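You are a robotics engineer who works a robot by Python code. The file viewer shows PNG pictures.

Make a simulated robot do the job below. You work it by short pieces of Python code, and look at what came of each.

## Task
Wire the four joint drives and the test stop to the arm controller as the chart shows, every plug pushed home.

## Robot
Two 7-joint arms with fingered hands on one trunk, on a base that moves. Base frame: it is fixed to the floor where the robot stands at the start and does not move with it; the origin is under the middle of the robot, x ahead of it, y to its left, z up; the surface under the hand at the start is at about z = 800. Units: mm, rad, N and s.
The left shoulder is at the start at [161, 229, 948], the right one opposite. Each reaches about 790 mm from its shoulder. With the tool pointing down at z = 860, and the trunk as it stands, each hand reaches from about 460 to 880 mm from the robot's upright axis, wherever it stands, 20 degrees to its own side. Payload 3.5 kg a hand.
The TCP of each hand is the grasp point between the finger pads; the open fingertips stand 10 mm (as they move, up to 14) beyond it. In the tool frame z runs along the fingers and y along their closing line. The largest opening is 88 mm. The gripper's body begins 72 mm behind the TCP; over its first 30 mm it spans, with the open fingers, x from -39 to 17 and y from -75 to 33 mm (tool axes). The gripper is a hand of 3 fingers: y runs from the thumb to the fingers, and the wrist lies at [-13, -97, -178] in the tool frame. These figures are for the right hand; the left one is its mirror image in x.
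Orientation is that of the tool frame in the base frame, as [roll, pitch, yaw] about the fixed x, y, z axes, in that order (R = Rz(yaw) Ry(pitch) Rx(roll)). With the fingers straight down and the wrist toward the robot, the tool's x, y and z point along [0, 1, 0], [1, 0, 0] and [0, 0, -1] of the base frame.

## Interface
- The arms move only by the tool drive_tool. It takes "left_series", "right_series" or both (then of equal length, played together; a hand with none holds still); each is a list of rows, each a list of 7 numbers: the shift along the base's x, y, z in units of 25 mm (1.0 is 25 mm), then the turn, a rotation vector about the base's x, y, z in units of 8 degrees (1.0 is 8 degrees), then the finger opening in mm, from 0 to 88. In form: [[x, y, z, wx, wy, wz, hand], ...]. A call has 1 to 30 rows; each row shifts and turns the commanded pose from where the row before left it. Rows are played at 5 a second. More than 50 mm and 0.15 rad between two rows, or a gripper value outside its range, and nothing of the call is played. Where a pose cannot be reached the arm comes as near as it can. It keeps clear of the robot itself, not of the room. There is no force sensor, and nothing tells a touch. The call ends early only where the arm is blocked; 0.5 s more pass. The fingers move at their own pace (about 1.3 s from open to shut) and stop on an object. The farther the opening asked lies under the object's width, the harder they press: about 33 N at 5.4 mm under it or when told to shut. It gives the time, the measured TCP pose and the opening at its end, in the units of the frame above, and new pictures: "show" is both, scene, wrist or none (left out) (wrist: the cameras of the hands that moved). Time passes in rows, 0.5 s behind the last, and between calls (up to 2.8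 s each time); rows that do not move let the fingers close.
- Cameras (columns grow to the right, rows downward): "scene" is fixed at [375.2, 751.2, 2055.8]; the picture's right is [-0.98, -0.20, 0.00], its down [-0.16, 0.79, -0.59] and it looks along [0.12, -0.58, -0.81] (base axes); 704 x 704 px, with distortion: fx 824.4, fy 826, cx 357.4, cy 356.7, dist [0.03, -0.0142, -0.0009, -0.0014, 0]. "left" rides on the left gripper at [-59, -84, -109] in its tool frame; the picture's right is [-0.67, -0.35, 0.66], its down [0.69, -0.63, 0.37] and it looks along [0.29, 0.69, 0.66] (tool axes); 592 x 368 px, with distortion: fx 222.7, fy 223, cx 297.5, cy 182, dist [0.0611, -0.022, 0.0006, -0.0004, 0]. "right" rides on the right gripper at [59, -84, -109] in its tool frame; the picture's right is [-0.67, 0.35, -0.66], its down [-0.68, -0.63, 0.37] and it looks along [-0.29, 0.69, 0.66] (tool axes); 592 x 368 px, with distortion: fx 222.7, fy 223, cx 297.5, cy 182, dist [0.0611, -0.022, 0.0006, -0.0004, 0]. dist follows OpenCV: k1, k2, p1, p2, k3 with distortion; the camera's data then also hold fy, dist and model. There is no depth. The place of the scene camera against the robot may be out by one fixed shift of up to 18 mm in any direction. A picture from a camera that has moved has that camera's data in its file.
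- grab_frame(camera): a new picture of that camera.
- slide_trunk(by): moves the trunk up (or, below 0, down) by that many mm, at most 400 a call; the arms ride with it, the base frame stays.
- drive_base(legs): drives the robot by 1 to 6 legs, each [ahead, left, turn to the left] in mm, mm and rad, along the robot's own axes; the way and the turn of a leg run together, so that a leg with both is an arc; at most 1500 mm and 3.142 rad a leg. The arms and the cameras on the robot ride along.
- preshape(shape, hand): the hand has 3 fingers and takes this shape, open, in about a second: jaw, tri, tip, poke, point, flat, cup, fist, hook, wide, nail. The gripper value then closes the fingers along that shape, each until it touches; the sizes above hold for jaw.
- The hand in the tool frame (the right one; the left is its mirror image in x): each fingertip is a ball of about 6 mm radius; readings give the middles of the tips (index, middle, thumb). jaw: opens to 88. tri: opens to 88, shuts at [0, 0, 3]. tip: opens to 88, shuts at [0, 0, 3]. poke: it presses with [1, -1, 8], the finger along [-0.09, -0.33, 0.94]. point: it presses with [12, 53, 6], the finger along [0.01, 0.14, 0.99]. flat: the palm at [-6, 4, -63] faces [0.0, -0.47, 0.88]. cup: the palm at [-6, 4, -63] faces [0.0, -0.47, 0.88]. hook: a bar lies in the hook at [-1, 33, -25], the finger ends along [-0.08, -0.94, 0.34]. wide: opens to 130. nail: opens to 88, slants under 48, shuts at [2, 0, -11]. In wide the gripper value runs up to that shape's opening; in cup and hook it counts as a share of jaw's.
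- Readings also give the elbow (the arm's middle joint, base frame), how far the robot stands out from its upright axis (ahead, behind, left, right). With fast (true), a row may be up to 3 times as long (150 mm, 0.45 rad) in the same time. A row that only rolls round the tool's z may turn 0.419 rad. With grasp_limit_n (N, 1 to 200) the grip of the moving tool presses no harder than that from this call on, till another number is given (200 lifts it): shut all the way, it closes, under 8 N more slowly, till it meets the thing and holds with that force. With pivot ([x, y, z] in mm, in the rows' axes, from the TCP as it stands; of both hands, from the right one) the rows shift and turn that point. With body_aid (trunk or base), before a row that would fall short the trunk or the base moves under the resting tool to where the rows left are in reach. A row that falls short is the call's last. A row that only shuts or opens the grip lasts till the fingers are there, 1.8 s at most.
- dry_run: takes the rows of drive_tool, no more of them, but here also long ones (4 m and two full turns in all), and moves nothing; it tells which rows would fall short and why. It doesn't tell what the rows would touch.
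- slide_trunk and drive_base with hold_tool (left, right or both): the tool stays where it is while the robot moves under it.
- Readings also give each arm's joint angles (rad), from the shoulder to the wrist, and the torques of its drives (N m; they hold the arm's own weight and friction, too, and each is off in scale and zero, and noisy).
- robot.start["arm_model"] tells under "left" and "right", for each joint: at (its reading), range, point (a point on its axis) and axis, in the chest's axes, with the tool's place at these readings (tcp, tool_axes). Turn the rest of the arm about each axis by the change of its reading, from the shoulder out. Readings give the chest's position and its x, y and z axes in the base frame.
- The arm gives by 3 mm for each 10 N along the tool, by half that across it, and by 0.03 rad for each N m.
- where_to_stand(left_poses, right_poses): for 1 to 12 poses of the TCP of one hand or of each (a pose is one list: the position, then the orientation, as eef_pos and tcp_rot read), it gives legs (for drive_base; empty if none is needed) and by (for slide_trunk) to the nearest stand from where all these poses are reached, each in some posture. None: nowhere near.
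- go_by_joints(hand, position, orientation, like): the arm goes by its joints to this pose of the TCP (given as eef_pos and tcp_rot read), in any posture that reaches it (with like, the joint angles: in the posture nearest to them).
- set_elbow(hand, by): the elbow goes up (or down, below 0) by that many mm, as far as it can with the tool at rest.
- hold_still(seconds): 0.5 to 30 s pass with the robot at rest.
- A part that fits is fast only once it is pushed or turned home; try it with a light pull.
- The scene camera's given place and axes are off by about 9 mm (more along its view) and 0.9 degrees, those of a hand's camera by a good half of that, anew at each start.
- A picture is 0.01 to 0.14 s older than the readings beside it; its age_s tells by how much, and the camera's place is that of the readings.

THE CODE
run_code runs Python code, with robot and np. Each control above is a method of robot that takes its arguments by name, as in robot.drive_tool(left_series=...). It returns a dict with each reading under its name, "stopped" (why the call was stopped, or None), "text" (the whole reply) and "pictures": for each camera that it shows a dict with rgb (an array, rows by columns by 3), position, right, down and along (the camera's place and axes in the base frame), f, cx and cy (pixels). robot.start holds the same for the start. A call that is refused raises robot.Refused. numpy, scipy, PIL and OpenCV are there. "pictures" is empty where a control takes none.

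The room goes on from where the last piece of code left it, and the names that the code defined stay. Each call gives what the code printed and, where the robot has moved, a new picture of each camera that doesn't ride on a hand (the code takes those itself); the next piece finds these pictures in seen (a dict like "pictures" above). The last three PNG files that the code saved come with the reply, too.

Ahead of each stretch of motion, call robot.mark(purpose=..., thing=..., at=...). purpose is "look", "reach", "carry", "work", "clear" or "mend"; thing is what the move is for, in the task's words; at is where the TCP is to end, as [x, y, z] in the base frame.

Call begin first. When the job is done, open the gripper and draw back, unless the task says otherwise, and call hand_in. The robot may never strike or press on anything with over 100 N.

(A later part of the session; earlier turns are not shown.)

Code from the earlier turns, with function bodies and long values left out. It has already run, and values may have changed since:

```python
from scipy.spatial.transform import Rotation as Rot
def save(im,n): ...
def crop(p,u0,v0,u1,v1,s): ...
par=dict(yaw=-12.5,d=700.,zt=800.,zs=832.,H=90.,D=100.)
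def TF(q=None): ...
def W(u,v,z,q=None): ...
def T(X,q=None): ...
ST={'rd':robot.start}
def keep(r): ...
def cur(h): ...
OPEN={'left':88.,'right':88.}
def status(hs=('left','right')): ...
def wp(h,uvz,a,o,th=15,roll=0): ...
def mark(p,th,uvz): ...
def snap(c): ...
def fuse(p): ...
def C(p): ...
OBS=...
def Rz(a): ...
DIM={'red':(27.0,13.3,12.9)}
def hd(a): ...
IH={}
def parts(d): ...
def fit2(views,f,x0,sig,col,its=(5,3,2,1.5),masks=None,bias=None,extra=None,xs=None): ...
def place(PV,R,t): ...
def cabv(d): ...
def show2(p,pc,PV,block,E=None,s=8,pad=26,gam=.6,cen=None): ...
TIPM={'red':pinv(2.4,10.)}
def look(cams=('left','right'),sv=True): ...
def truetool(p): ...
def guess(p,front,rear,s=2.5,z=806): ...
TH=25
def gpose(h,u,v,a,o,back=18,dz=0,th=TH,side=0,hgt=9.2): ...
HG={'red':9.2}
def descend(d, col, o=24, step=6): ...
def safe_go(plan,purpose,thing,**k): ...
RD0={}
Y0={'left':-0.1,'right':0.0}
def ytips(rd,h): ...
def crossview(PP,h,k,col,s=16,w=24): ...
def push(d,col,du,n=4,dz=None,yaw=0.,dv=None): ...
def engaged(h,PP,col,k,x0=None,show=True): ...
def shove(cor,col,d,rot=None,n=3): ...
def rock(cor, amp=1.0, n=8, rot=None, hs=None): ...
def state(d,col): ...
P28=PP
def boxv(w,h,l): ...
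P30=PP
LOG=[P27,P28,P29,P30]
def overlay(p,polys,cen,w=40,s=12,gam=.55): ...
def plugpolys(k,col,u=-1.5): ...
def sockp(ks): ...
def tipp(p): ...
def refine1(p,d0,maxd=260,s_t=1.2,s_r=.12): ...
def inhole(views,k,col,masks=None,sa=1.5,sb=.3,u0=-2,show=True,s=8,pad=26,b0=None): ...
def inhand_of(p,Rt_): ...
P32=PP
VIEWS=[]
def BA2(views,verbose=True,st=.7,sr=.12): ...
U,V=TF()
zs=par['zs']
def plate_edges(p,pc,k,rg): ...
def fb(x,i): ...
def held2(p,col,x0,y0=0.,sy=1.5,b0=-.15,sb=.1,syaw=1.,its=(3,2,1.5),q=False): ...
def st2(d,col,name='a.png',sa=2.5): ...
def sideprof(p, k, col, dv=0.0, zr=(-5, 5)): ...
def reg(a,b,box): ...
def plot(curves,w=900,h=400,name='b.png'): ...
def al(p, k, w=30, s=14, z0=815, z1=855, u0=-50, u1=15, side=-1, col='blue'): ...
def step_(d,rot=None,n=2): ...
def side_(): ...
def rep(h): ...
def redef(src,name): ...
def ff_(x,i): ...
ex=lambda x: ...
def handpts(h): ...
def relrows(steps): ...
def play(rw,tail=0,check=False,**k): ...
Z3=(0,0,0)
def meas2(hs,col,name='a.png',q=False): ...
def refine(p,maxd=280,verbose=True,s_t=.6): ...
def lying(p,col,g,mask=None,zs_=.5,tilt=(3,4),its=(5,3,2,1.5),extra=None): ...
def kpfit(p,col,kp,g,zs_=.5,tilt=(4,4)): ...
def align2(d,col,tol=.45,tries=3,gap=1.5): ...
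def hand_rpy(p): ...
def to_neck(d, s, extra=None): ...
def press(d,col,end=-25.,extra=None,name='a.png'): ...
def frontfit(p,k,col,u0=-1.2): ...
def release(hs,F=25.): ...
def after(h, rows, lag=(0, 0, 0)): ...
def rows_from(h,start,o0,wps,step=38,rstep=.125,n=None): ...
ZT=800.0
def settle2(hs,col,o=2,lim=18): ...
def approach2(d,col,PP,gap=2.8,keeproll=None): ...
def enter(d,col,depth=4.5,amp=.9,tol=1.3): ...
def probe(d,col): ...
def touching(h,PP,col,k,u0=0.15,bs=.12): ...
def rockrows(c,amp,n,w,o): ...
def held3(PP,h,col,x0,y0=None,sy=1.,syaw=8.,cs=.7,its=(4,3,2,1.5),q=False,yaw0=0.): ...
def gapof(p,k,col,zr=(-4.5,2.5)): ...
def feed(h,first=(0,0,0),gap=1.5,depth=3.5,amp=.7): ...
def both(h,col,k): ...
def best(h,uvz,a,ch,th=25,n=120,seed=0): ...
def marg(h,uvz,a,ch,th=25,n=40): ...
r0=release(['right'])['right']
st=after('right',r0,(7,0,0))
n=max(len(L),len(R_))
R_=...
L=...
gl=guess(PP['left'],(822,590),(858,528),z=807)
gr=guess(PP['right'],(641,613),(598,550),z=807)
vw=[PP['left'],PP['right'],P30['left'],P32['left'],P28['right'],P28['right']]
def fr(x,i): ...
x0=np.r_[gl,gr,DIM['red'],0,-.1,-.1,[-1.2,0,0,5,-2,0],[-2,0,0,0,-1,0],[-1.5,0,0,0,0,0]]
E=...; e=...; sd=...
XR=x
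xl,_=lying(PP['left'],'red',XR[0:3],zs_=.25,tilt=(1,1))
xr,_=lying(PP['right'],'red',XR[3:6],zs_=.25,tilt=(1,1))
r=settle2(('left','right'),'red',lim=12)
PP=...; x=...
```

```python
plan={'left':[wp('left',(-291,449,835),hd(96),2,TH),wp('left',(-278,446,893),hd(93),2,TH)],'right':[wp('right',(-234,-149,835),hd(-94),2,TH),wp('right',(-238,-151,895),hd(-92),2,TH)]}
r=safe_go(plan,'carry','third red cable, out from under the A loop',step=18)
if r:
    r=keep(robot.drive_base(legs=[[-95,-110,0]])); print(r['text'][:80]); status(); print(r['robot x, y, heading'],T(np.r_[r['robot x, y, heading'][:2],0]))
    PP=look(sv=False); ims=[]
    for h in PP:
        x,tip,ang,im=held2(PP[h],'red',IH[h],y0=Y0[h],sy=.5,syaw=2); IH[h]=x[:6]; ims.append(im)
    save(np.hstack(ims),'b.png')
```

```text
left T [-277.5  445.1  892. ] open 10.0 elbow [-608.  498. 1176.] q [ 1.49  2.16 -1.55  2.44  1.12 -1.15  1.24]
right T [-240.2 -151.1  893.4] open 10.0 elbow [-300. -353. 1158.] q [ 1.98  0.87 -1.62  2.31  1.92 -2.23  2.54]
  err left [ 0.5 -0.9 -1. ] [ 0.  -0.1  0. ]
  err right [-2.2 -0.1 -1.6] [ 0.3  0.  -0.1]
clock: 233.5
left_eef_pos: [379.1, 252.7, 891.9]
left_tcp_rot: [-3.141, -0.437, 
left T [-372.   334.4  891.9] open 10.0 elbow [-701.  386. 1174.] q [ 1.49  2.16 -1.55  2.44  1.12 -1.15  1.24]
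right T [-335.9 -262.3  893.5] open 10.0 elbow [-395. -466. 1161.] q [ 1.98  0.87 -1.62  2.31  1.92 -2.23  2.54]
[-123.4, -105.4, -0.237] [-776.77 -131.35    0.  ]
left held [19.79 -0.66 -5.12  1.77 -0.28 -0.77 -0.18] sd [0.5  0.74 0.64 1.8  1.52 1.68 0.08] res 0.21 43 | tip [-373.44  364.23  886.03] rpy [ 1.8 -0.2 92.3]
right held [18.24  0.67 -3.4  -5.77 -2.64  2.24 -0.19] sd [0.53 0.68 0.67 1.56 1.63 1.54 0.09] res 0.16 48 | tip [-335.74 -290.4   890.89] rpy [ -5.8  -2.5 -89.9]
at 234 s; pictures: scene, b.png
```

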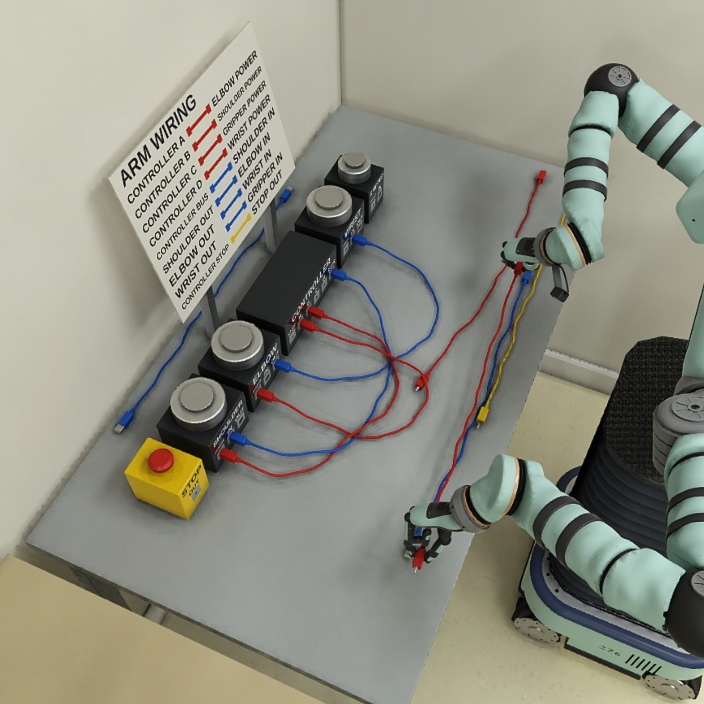

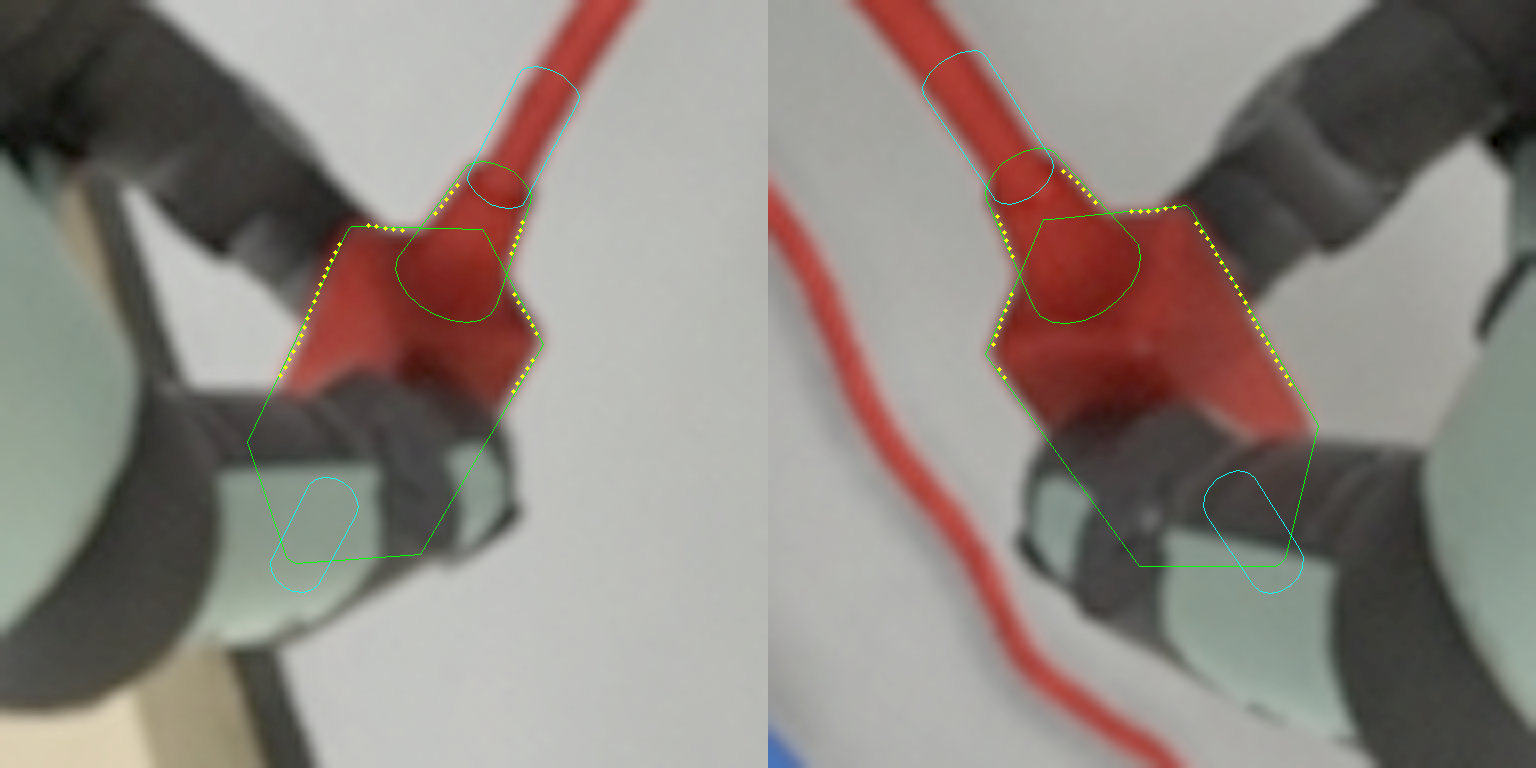

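```python
vL,vR=par['v_C'],par['v_GP']
plan={'left':[wp('left',(-300,200,965),hd(66),2,TH),wp('left',(-225,40,965),hd(32),2,TH),wp('left',(-175,vL+20,915),hd(8),2,TH)],
      'right':[wp('right',(-285,-320,960),hd(-64),2,TH),wp('right',(-220,-365,955),hd(-30),2,TH),wp('right',(-175,vR-5,905),hd(-6),2,TH)]}
r=safe_go(plan,'carry','red cable CONTROLLER C to GRIPPER POWER',step=32)
if r:
    r=keep(robot.drive_base(legs=[[80,0,0]])); print(r['robot x, y, heading'],T(np.r_[r['robot x, y, heading'][:2],0]))
    plan={'left':[wp('left',(-62,vL+3,868),hd(2),2,TH),wp('left',(-41,vL,zs+5),hd(0),2,TH)],'right':[wp('right',(-62,vR,862),hd(-1),2,TH),wp('right',(-41,vR,zs+5),hd(0),2,TH)]}
    r=safe_go(plan,'carry','red cable CONTROLLER C to GRIPPER POWER',step=20)
    D={'left':'C','right':'GP'}
    if r: PP,o=meas2(('left','right'),'red'); LOG.append(PP); print(ST['rd']['left_fingertips'],ST['rd']['right_fingertips']); save(crop(PP['right'],0,0,592,368,2.5),'right.png'); save(crop(PP['left'],0,0,592,368,2.5),'left.png')
```

```text
left T [-174.9  -68.   914.8] open 10.0 elbow [-414.  259. 1094.] q [ 1.65  1.01 -1.25  1.75  1.69 -0.93 -0.16]
right T [-174.6 -364.1  905.2] open 10.0 elbow [-495. -609. 1064.] q [ 1.28  1.32 -0.92  1.72  2.07 -1.02 -0.74]
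  err left [ 0.1 -1.1 -0.2] [ 0.  -0.2 -0.1]
  err right [ 0.4 -0.5  0.2] [ 0.3 -0.3 -0.3]
[-44.4, -123.7, -0.235] [-695.68 -130.66    0.  ]
left T [-38.9 -86.8 838.5] open 10.0 elbow [-313.  212. 1031.] q [ 1.51  0.77 -1.2   1.35  1.85 -0.89 -0.68]
right T [ -41.4 -358.5  840. ] open 10.0 elbow [-374. -569. 1013.] q [ 1.25  1.06 -0.91  1.35  2.14 -1.11 -1.06]
  err left [ 2.1  0.1 -1.6] [0.2 0.1 0.2]
  err right [-0.4  0.2 -0.1] [ 0.1  0.2 -0.1]
left held [19.44 -0.34 -3.94  1.21 -3.33 -0.2  -0.13] sd [0.44 0.52 0.49 1.81 1.01 0.95 0.08] res 0.14 45 | tip [-10.64 -86.98 835.29] rpy [ 1.5 -3.2 -0.1]
right held [17.78 -0.03 -1.64 -5.31 -7.84  0.54 -0.15] sd [0.46 0.5  0.51 1.67 1.11 0.93 0.08] res 0.1 50 | tip [ -14.56 -359.44  838.57] rpy [-5.3 -7.5  0.3]
[[0.3, 9.8, 2.7], [7.0, -2.3, -49.8], [0.6, -11.0, 1.8]] [[1.0, 9.8, 2.5], [-6.6, -1.6, -49.6], [0.6, -11.2, 1.8]]
at 242 s; pictures: scene, a.png, right.png, left.png
```

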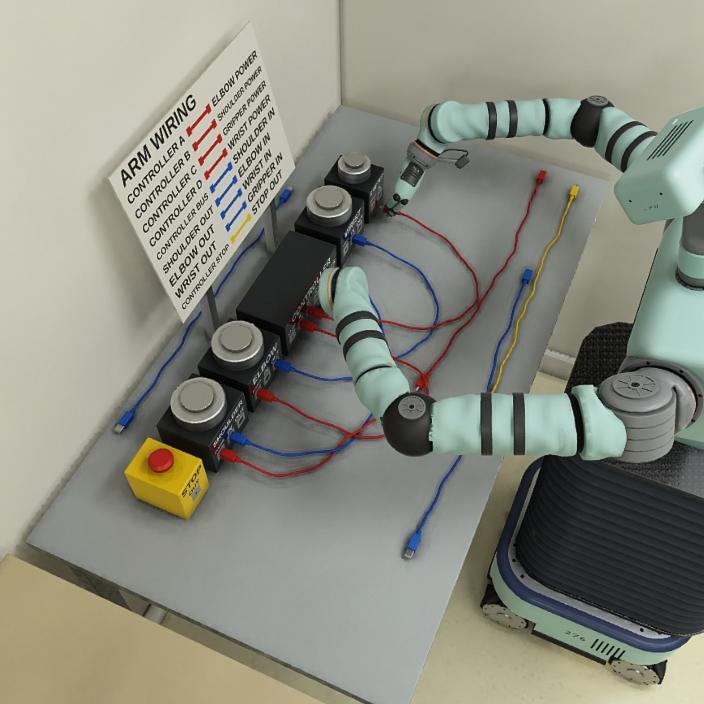

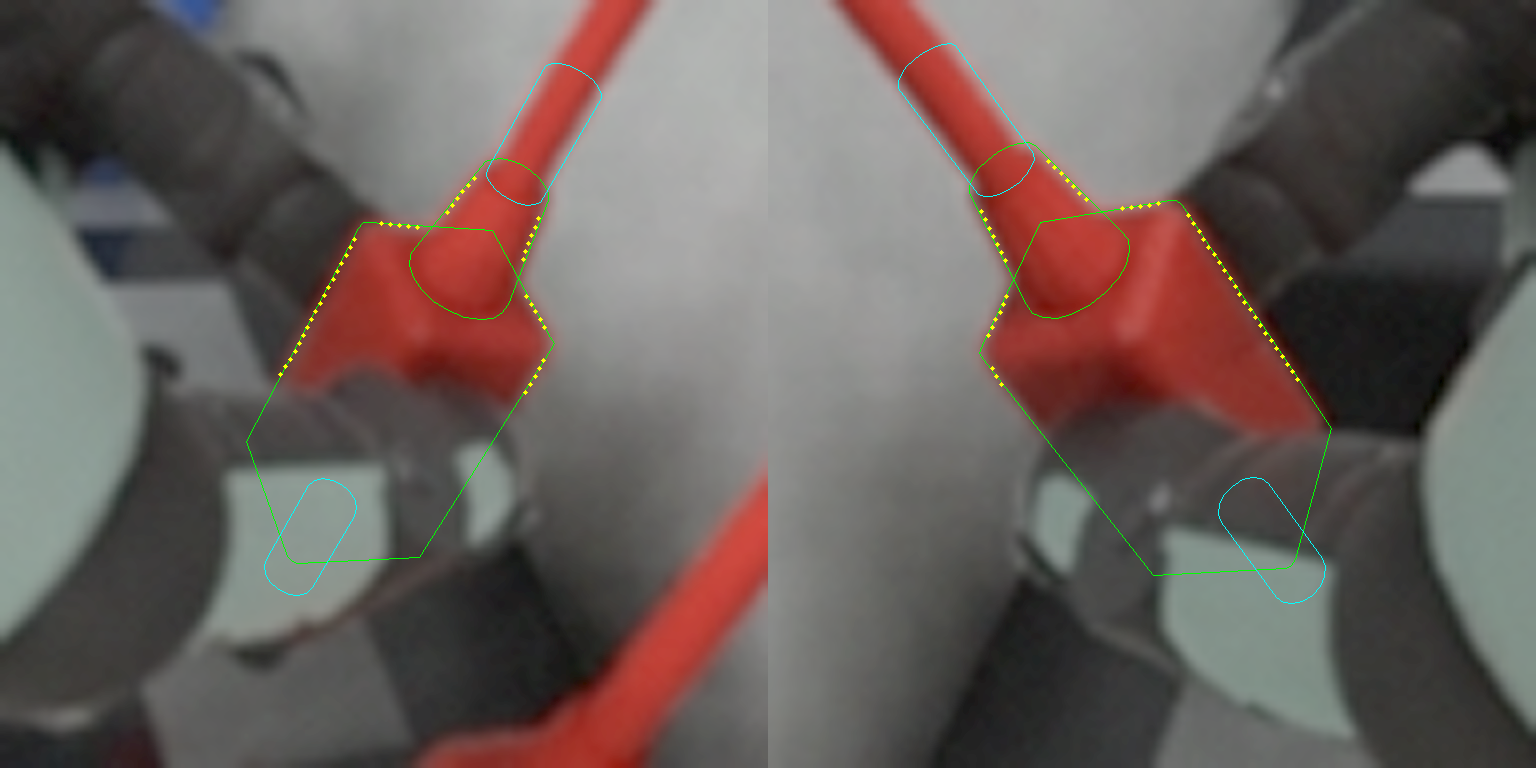

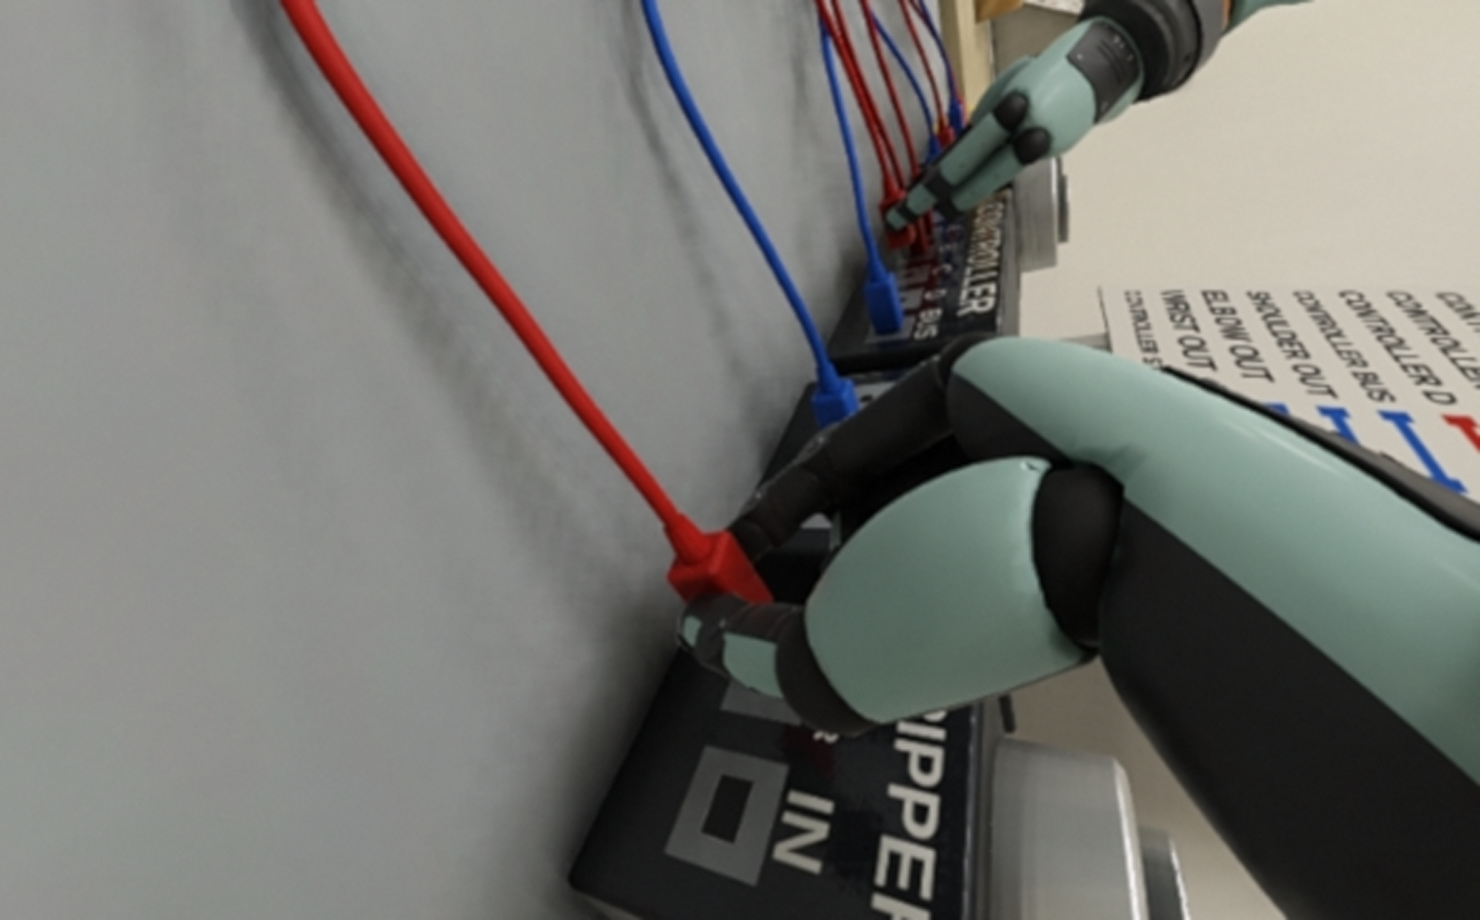

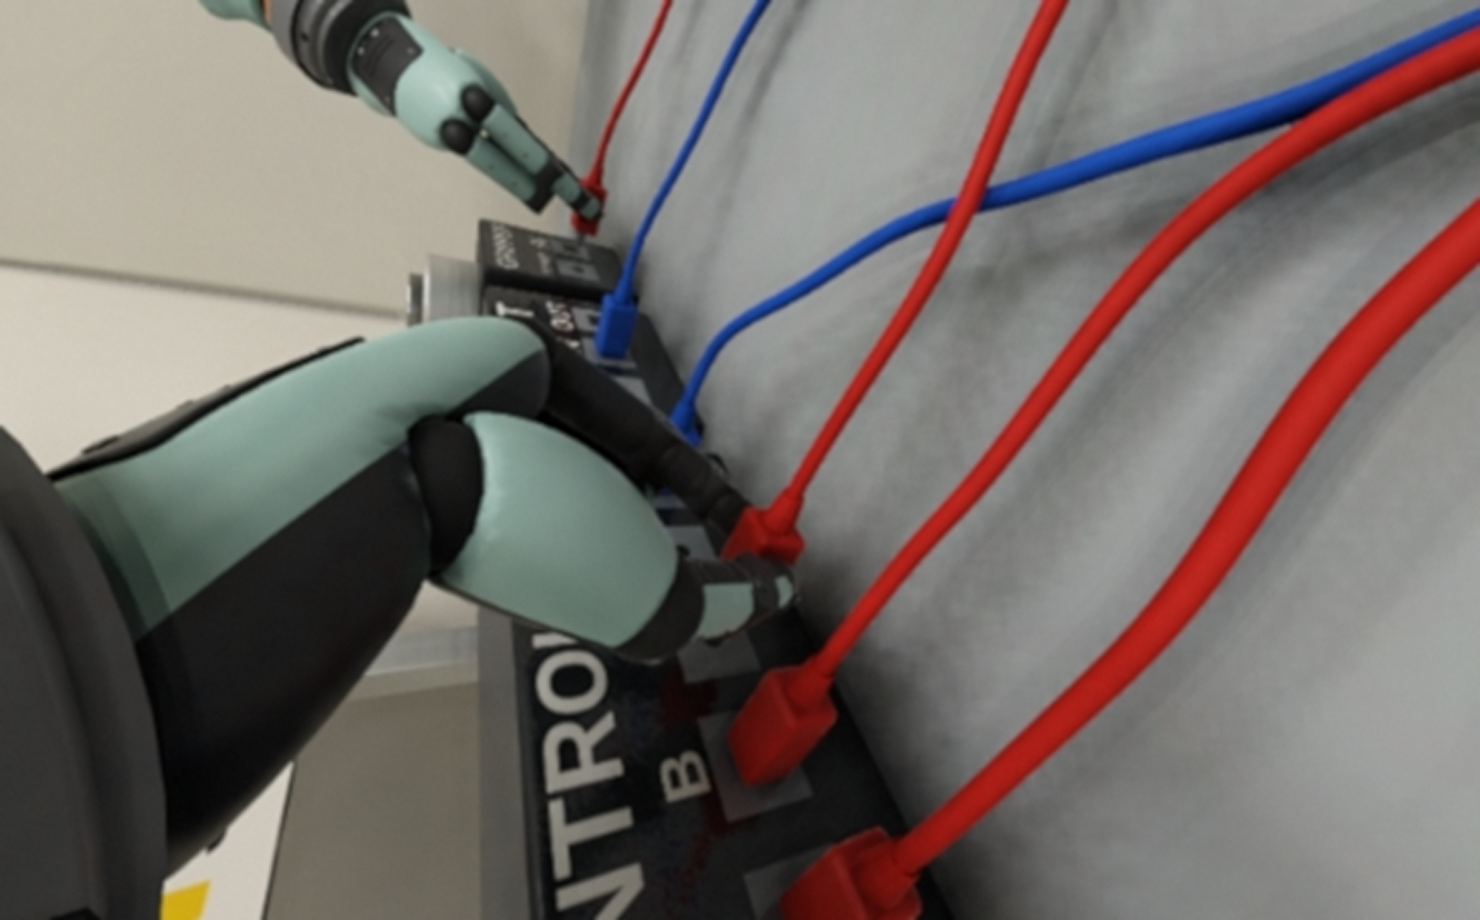

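```python
def recal(new):
    global U,V,zs
    have={id(p) for p in VIEWS}
    for p in new:
        if id(p) not in have and p.get('cam')!='scene' and len(p.get('E',[]))>=40: VIEWS.append(p); have.add(id(p))
    q,Dd=BA2(VIEWS,verbose=False,st=.55,sr=.09); par.update(q); U,V=TF(); zs=par['zs']
    for p,d in zip([o[0] for o in OBS]+VIEWS,Dd): p['d']=d
recal([p for Q_ in LOG[-16:] for p in Q_.values()])
for h in PP: refine(PP[h])
vL,vR=par['v_C'],par['v_GP']
x,im,_=inhole([PP['left']],'B','red'); x,im,_=inhole([PP['left'],P28['right']],'B','red')
x,im1,_=inhole([PP['right']],'BUS','blue',sa=1); x,im2,_=inhole([PP['left']],'WI','blue',sa=1)
print(gapof(PP['left'],'B','red'),gapof(PP['right'],'BUS','blue'),gapof(PP['left'],'WI','blue')); save(np.hstack([im1,im2]),'a.png')
```

```text
yaw -13.53 (+0.00, sd 0.03); d 681.28 (-0.19, sd 0.15); zt 801.43 (+0.21, sd 0.31); zs 835.29 (+0.21, sd 0.23); v_STOP 360.97 (-0.48, sd 0.47); v_SP 279.95 (-0.34, sd 0.41); v_SI 245.84 (-0.29, sd 0.40); v_SO 211.76 (-0.24, sd 0.39); v_EP 149.79 (-0.07, sd 0.38); v_EI 115.61 (-0.12, sd 0.37); v_EO 81.53 (-0.08, sd 0.37); v_CS 15.52 (+0.01, sd 0.36); v_A -18.55 (+0.06, sd 0.36); v_B -52.70 (+0.11, sd 0.36); v_C -86.76 (+0.17, sd 0.36); v_D -120.85 (+0.24, sd 0.36); v_BUS -154.91 (+0.31, sd 0.37); v_WP -221.10 (+0.24, sd 0.38); v_WI -255.24 (+0.24, sd 0.39); v_WO -289.33 (+0.28, sd 0.39); v_GP -358.15 (+0.48, sd 0.44); v_GI -392.24 (+0.53, sd 0.45); left0 3.21 (-0.21, sd 0.23); left1 2.95 (-0.02, sd 0.21); left2 2.81 (+0.17, sd 0.23); left3 -0.13 (+0.02, sd 0.05); left4 0.15 (+0.01, sd 0.04); left5 0.01 (-0.01, sd 0.04); right0 0.45 (-0.18, sd 0.21); right1 -2.64 (-0.02, sd 0.18); right2 12.88 (+0.05, sd 0.21); right3 -0.07 (+0.01, sd 0.04); right4 0.09 (+0.03, sd 0.03); right5 0.29 (+0.03, sd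 0.03); hp 12.07 (-0.03, sd 0.01); pitch 34.10 (-0.04, sd 0.02); pb_left 0.05 (-0.00, sd 0.02); pb_right 0.03 (+0.00, sd 0.01)
left refined [-0.08 -0.38 -0.18] [-0.    0.03 -0.03] n 133 / 137 ['A', 'B', 'BUS', 'C', 'D', 'WP'] res 0.12 [110, 110, 110, 110, 110]
right refined [-0.46 -0.25 -0.71] [ 0.02  0.09 -0.07] n 98 / 113 ['GI', 'GP', 'WO', 'WP'] res 0.17 [78, 78, 78, 78, 78]
B in hole: face u -1.75 +-0.43 vz [ 0.14 -0.02] rpy [-0.6 -2.5 -0.5] bias [0.08] res 0.15 [91]
B in hole: face u -1.41 +-0.11 vz [-0.01 -0.4 ] rpy [-1.3 -2.6 -0.3] bias [0.14 0.  ] res 0.27 [90, 65]
BUS in hole: face u -0.79 +-0.72 vz [-0.01 -0.01] rpy [ 1.8 -0.6  0.2] bias [0.15] res 0.15 [35]
WI in hole: face u -1.10 +-0.57 vz [ 0.05 -0.22] rpy [-1.4 -0.6 -0.2] bias [0.08] res 0.11 [42]
-1.32 -1.87 -1.86
at 242 s; pictures: a.png
```

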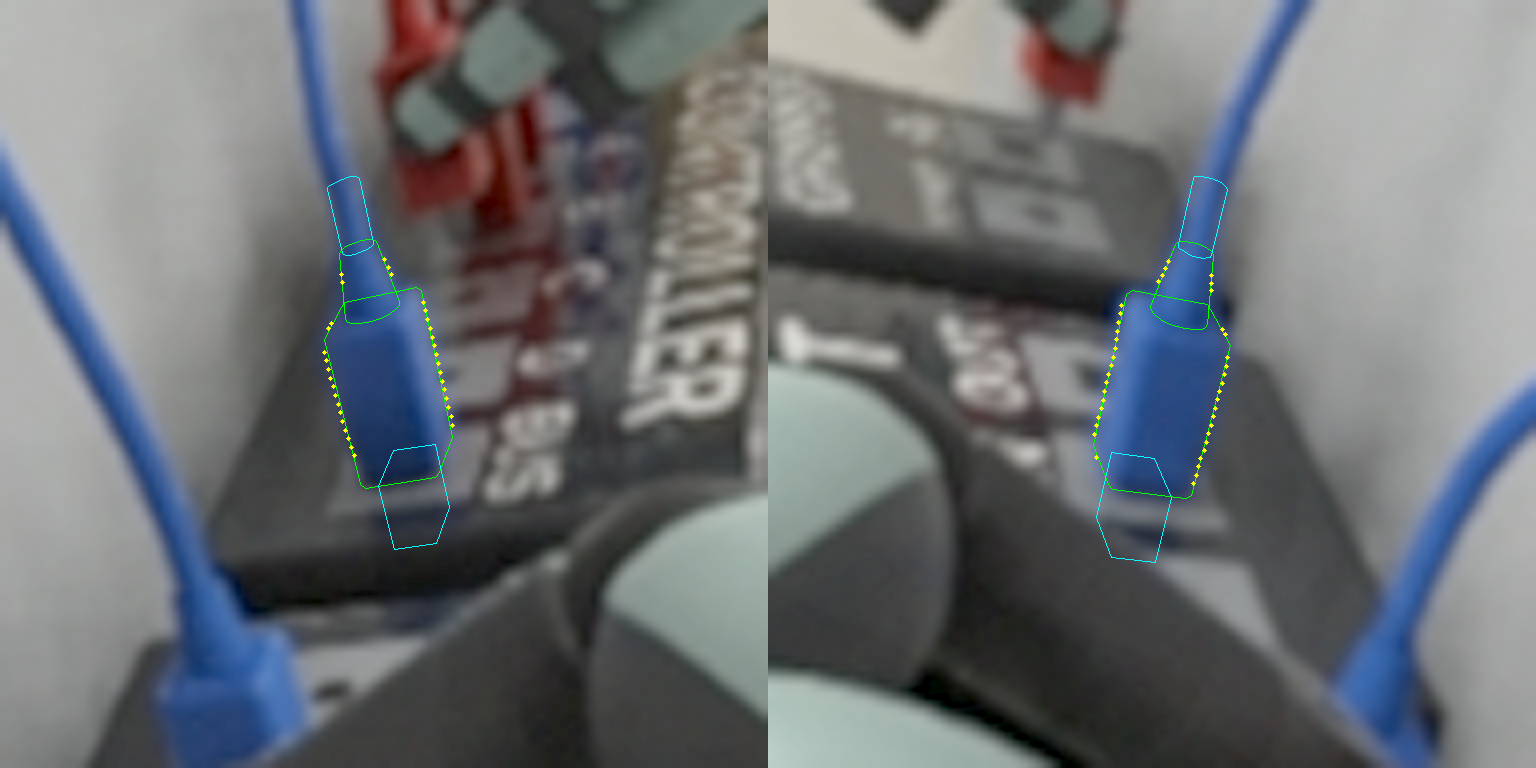

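```python
PP,o=meas2(('left','right'),'red',q=True)
x,tip,ang,im=held3(PP,'right','red',IH['right'],sy=.5,syaw=1.5); IH['right']=(IH['right']+x[:6])/2; save(im,'b.png')
def enter(d,col,depth=3.8,amp=.7,tol=1.1,cross=()):
    cols=col if isinstance(col,dict) else {h:col for h in d}
    for i in range(4):
        old={h:IH[h].copy() for h in d}; PP=look(sv=False) if cross else look(tuple(d),sv=False); E={}; ims=[]; bad=False
        for h in PP: refine(PP[h],verbose=False)
        for h,k in d.items():
            x,tip,ang,im=held2(PP[h],cols[h],IH[h],y0=Y0[h],sy=.45,q=True); x=x[:6]; ims.append(im); c=np.array([0,par['v_'+k],par['zs']]); msg=''
            if h in cross:
                x3,tip3,ang3,_=held3(PP,h,cols[h],x,sy=.5,syaw=1.5,q=True); msg=' (own %s, two views %s)'%((tip-c).round(2),(tip3-c).round(2))
                if np.abs(tip3-tip).max()<2: x,tip,ang=(x+x3[:6])/2,(tip+tip3)/2,(ang+ang3)/2
            IH[h]=x; E[h]=(tip-c,ang); ft=ST['rd'][h+'_fingertips']
            print('   ',h,k,'tip',(tip-c).round(2),'rpy',ang.round(1),'in hand',x.round(1),'plates',len(PP[h].get('E',[])),'tips',ft[0],ft[2],msg)
            if np.abs(x-old[h])[:3].max()>3.5 or np.abs(x-old[h])[3:].max()>7 or np.hypot(*(tip-c)[1:])>6 or abs(ang[1])>6 or not PP[h].get('E'): bad=True
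        save(np.hstack(ims),'a.png'); LOG.append(PP)
        if bad: print('    FIT JUMPED - stop'); return None
        aim={h:np.array([0,.15*(1 if h=='right' else -1),0]) for h in d}
        far={h:e for h,(e,a) in E.items() if np.hypot(*(e-aim[h])[1:])>tol or e[0]<-5.5 or (cols[h]=='blue' and abs(a[0])>2.5)}
        if not far: break
        if i==3: return None
        play({h:relrows([(np.r_[max(-2.3-e[0],0) if e[0]<-1.2 else -1.8-e[0],-.85*(e-aim[h])[1:]],(-E[h][1][0]*.8*(cols[h]=='blue'),0,0),OPEN[h],2)]) for h,e in far.items()},tail=1)
    rw={}
    for h,(e,a) in E.items(): RD0[h]=ST['rd']; rw[h]=feed(h,np.r_[0,-.75*(e-aim[h])[1:]],gap=-e[0],depth=depth,amp=amp)
    play(rw); return probe(d,col)
mark('work','push red plugs into CONTROLLER C and GRIPPER POWER',(-27,vL,zs+4))
approach2(D,'red',PP); o=enter(D,'red',cross=('right',))
```

```text
right held3 [17.71  0.83 -2.8  -5.5  -5.03  2.84 -0.1  -0.21 -0.23 -0.02  0.05] sd [0.38 0.41 0.37 1.61 0.58 0.59] res 0.19 [50, 20] | y -0.05 tip [ -14.35 -357.62  837.19] rpy [-5.4 -4.7  2.6]
    left C tip [-2.95 -0.07 -0.98] rpy [ 1.4 -0.  -0.2] in hand [19.3 -0.3 -3.7  1.7 -3.5 -0.2] plates 132 tips [0.3, 9.8, 2.7] [0.6, -11.0, 1.8] 
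    right GP tip [-2.1  -1.13 -0.04] rpy [-5.8 -1.1  0.2] in hand [17.6  0.1 -2.  -5.5 -7.2  1.4] plates 110 tips [1.0, 9.8, 2.5] [0.6, -11.2, 1.8]  (own [-2.02 -1.6   0.54], two views [-2.18 -0.66 -0.63])
    left C tip [-2.88  0.01 -1.11] rpy [ 1.7 -0.  -0.1] in hand [19.3 -0.3 -3.7  2.  -3.4 -0.1] plates 135 tips [0.3, 9.8, 2.7] [0.6, -11.0, 1.8] 
    right GP tip [-1.18 -0.16  0.04] rpy [-5.4 -1.2 -0. ] in hand [17.6  0.1 -1.8 -5.5 -7.5  1.3] plates 117 tips [1.0, 9.8, 2.5] [0.6, -11.2, 1.8]  (own [-1.1  -0.61  0.59], two views [-1.26  0.28 -0.51])
    left C tip [-2.27 -0.61 -0.05] rpy [ 1.8  0.1 -0.1] in hand [19.3 -0.3 -3.7  2.  -3.4 -0.2] plates 129 tips [0.3, 9.8, 2.7] [0.6, -11.0, 1.8] 
    right GP tip [-1.26 -0.04 -0.07] rpy [-5.4 -1.1  0. ] in hand [17.6  0.1 -1.8 -5.5 -7.5  1.3] plates 115 tips [1.0, 9.8, 2.5] [0.6, -11.2, 1.8]  (own [-1.16 -0.5   0.51], two views [-1.36  0.42 -0.64])
    left C tip [ 2.05 -0.41  0.06] rpy [ 3.2  1.3 -0.3] F [ 3.4  1.1 -0.3] in hand [18.4 -0.5 -4.3  3.5 -2.1 -0.3 -0.2] tips [0.3, 9.8, 2.7] [-1.0, -10.6, 2.2]
    right GP tip [ 2.38  0.89 -0.36] rpy [-3.6  0.2 -0.9] F [ 4.4 -0.4 -0.7] in hand [17.  -0.3 -2.6 -3.7 -6.1  0.3 -0.1] tips [0.7, 9.3, 2.6] [0.2, -11.7, 2.3]
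at 246 s; pictures: scene, b.png, a.png
```

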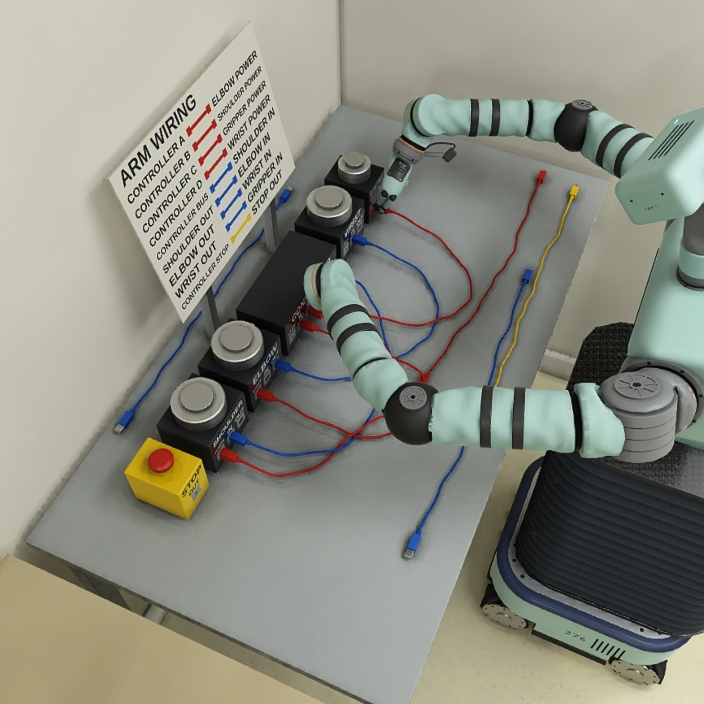

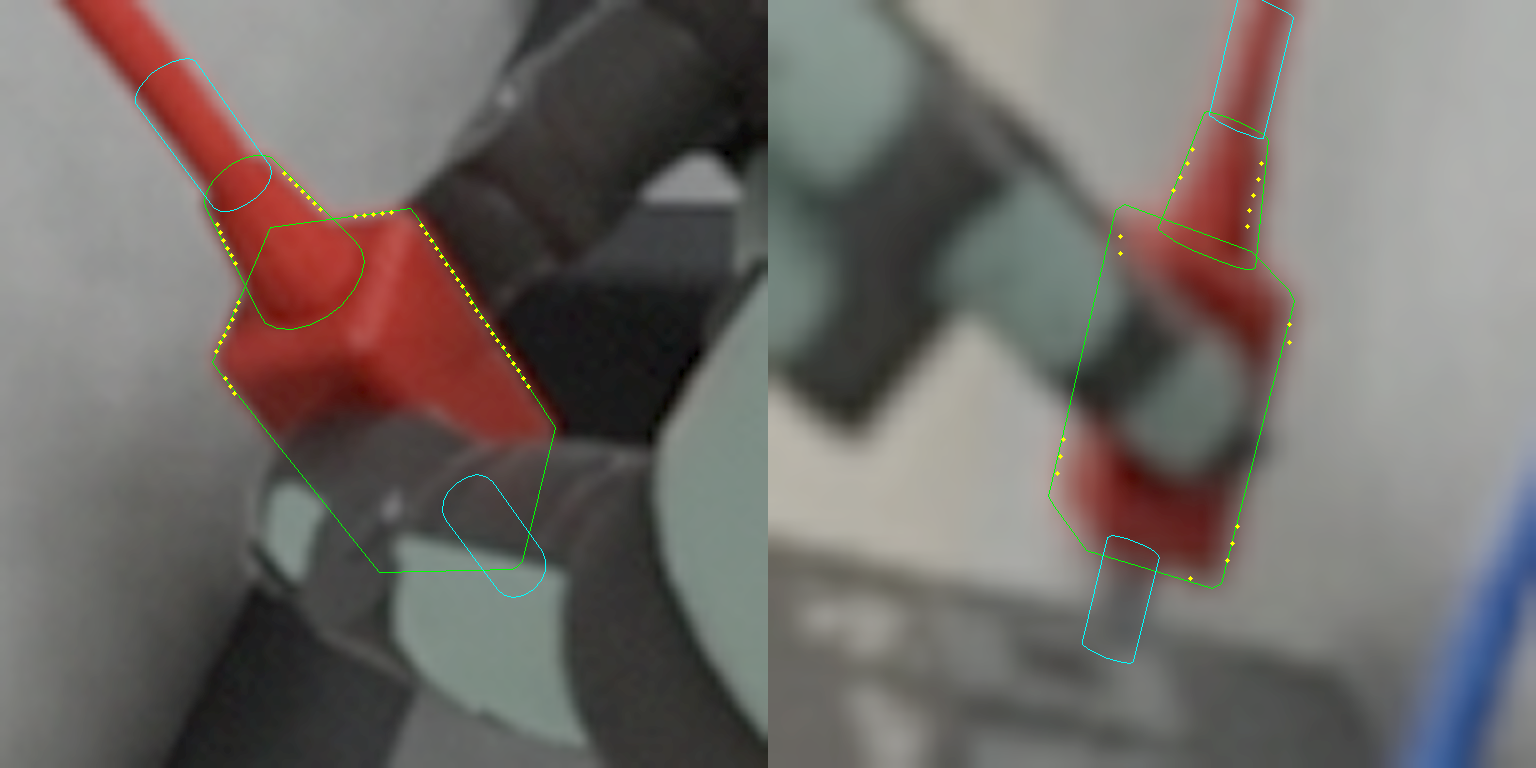

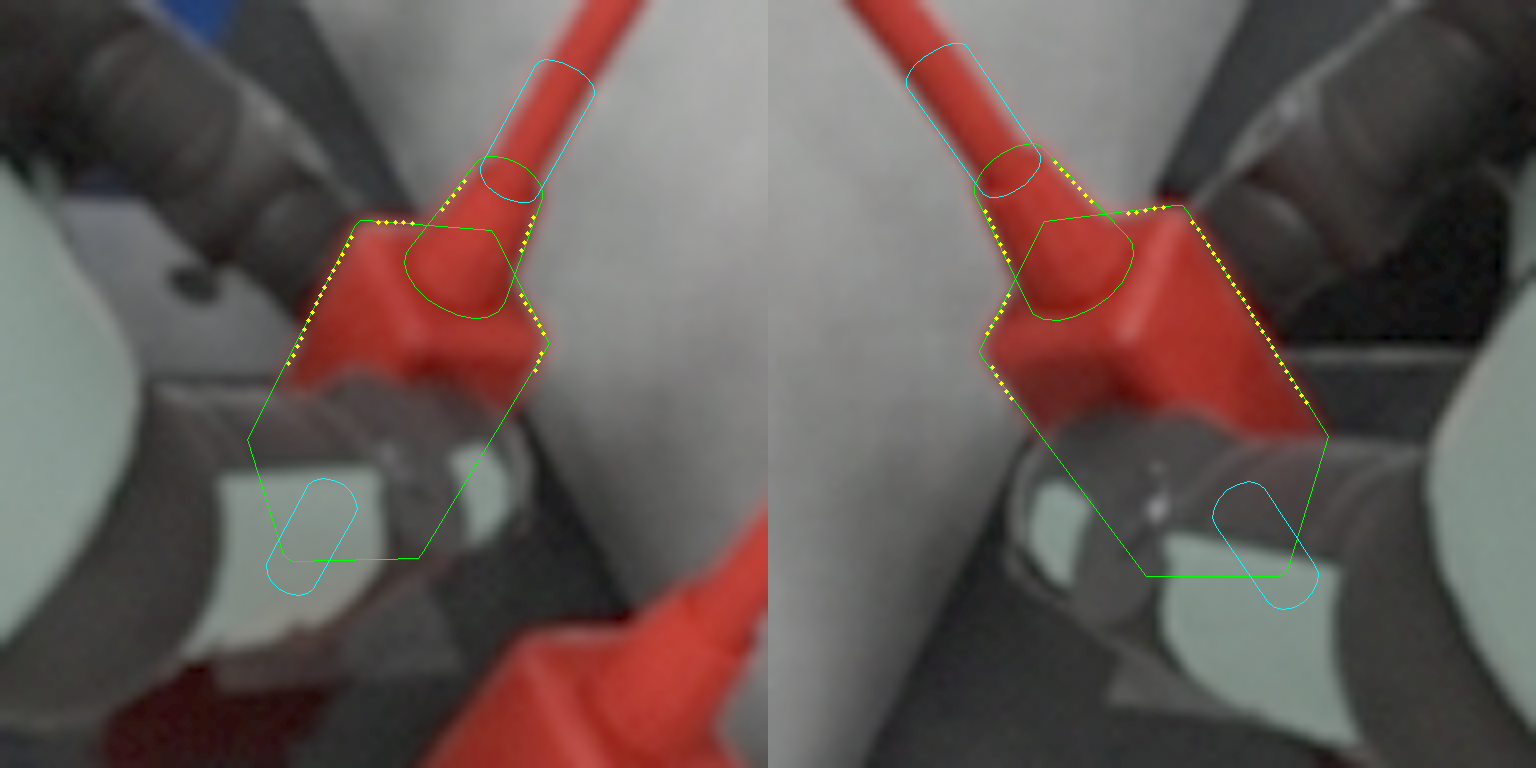

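```python
def drive_in(d,col,du,lim=18):
    play({h:rockrows((du,0,-.7),.8,8,(0,0,1.5*(1 if h=='right' else -1)),2) for h in d},grasp_limit_n=lim); return st2(d,col)
def finish(d,col,s,extra=None):
    if min(s[h][0][0] for h in d)<-6.5: print('NOT DEEP ENOUGH'); return None
    to_neck(d,s,extra=extra); return press(d,col,name='b.png')
def to_neck(d,s,extra=None):
    rw={}
    for h,k in d.items():
        x,F,ih=s[h]; p=LOG[-1][h]; t=T(truetool(p)[1]); lag=np.array([.33*F[0],0,-.1*F[0]]); goal=np.array([x[0]-27.1-9.3,par['v_'+k],par['zs']+2.4]); w=-hand_rpy(p)
        un=np.array([-.42*F[0],0,0]); rest=goal-(t+lag+un)
        rw[h]=relrows([(un,Z3,OPEN[h],1),(Z3,Z3,20,1),(rest*[.15,.3,.3],w*.25,20,1),(rest*[.85,.7,.7],w*.75,20,3)])
    return play({**rw,**(extra or {})})
def press(d,col,end={'left':-24.,'right':-26.},extra=None,name='a.png'):
    rw={}; cols=col if isinstance(col,dict) else {h:col for h in d}
    for h,k in d.items():
        p=fuse(snap(h)); refine(p,verbose=False); t=T(truetool(p)[1]); e=np.array([0,par['v_'+k]-t[1],par['zs']+2.2-t[2]]); print('   ',h,'at',t.round(1),'off',e.round(1)); RD0[h]=ST['rd']
        if np.abs(e).max()>5 or t[0]>-35: print('    NOT AT THE NECK'); return None
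        e=np.sign(e)*np.clip(abs(e)-.3,0,None); rw[h]=relrows([(e,Z3,3,1),(Z3,Z3,3,2),((end[h]-t[0],.8*(1 if h=='left' else -1),-.7),Z3,3,5)])
    play({**rw,**(extra or {})}); ims=[]; out={}
    for h,k in d.items():
        p=rep(h); x,im=frontfit(p,k,cols[h]); ims.append(im); out[h]=x[0]; LOG.append({h:p}); print('    gap',k,gapof(p,k,cols[h])); PRESS[k]=p
    save(np.hstack(ims),name); return out
PRESS={}
s=drive_in(D,'red',9.5)
mark('work','press red plugs home in CONTROLLER C and GRIPPER POWER',(-32,vL,zs+2.5))
o=finish(D,'red',s)
```

```text
C in hole: face u -2.46 +-0.65 vz [-0.06  0.1 ] rpy [ 2.2 -0.3 -0.8] bias [-0.1] res 0.15 [46]
     left F [ 7.7 -0.6 -1.6] tcp [-18.6 -86.4 840.4] in hand [16.5  0.1 -4.   2.2 -3.7  0.7] y -0.14 tips [-2.2, 10.0, 2.7] [-1.5, -10.4, 1.9]
GP in hole: face u -0.97 +-0.61 vz [0.18 0.27] rpy [-2.8  1.   0.2] bias [-0.13] res 0.16 [50]
     right F [11.2 -0.7 -0.3] tcp [ -16.6 -357.5  840. ] in hand [16.  -0.4 -2.7 -2.5 -5.3  0.3] y -0.49 tips [0.7, 9.3, 2.6] [1.8, -10.4, 2.4]
    left at [-38.6 -86.5 836.8] off [ 0.  -0.3  0.7]
    right at [ -39.1 -357.3  836.9] off [ 0.  -0.9  0.6]
   F [25.6  2.3 -4.7] tcp [-32.4 -88.2 841.8] [-2.3, 3.8, 3.1] [-2.3, -9.1, 1.6] 4.2
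C in hole: face u -0.20 +-0.39 vz [0.02 0.01] rpy [-0.3 -0.3 -0.3] bias [-0.04] res 0.09 [26]
    gap C -0.89
   F [26.8 -6.2 10.3] tcp [ -34.2 -358.3  834.9] [2.1, 2.5, 2.2] [2.2, -3.5, 1.3] 4.5
GP in hole: face u -0.13 +-0.42 vz [0.58 0.82] rpy [-0.2  0.8 -0.9] bias [-0.1] res 0.23 [22]
    gap GP -2.17
at 254 s; pictures: scene, a.png, b.png
```

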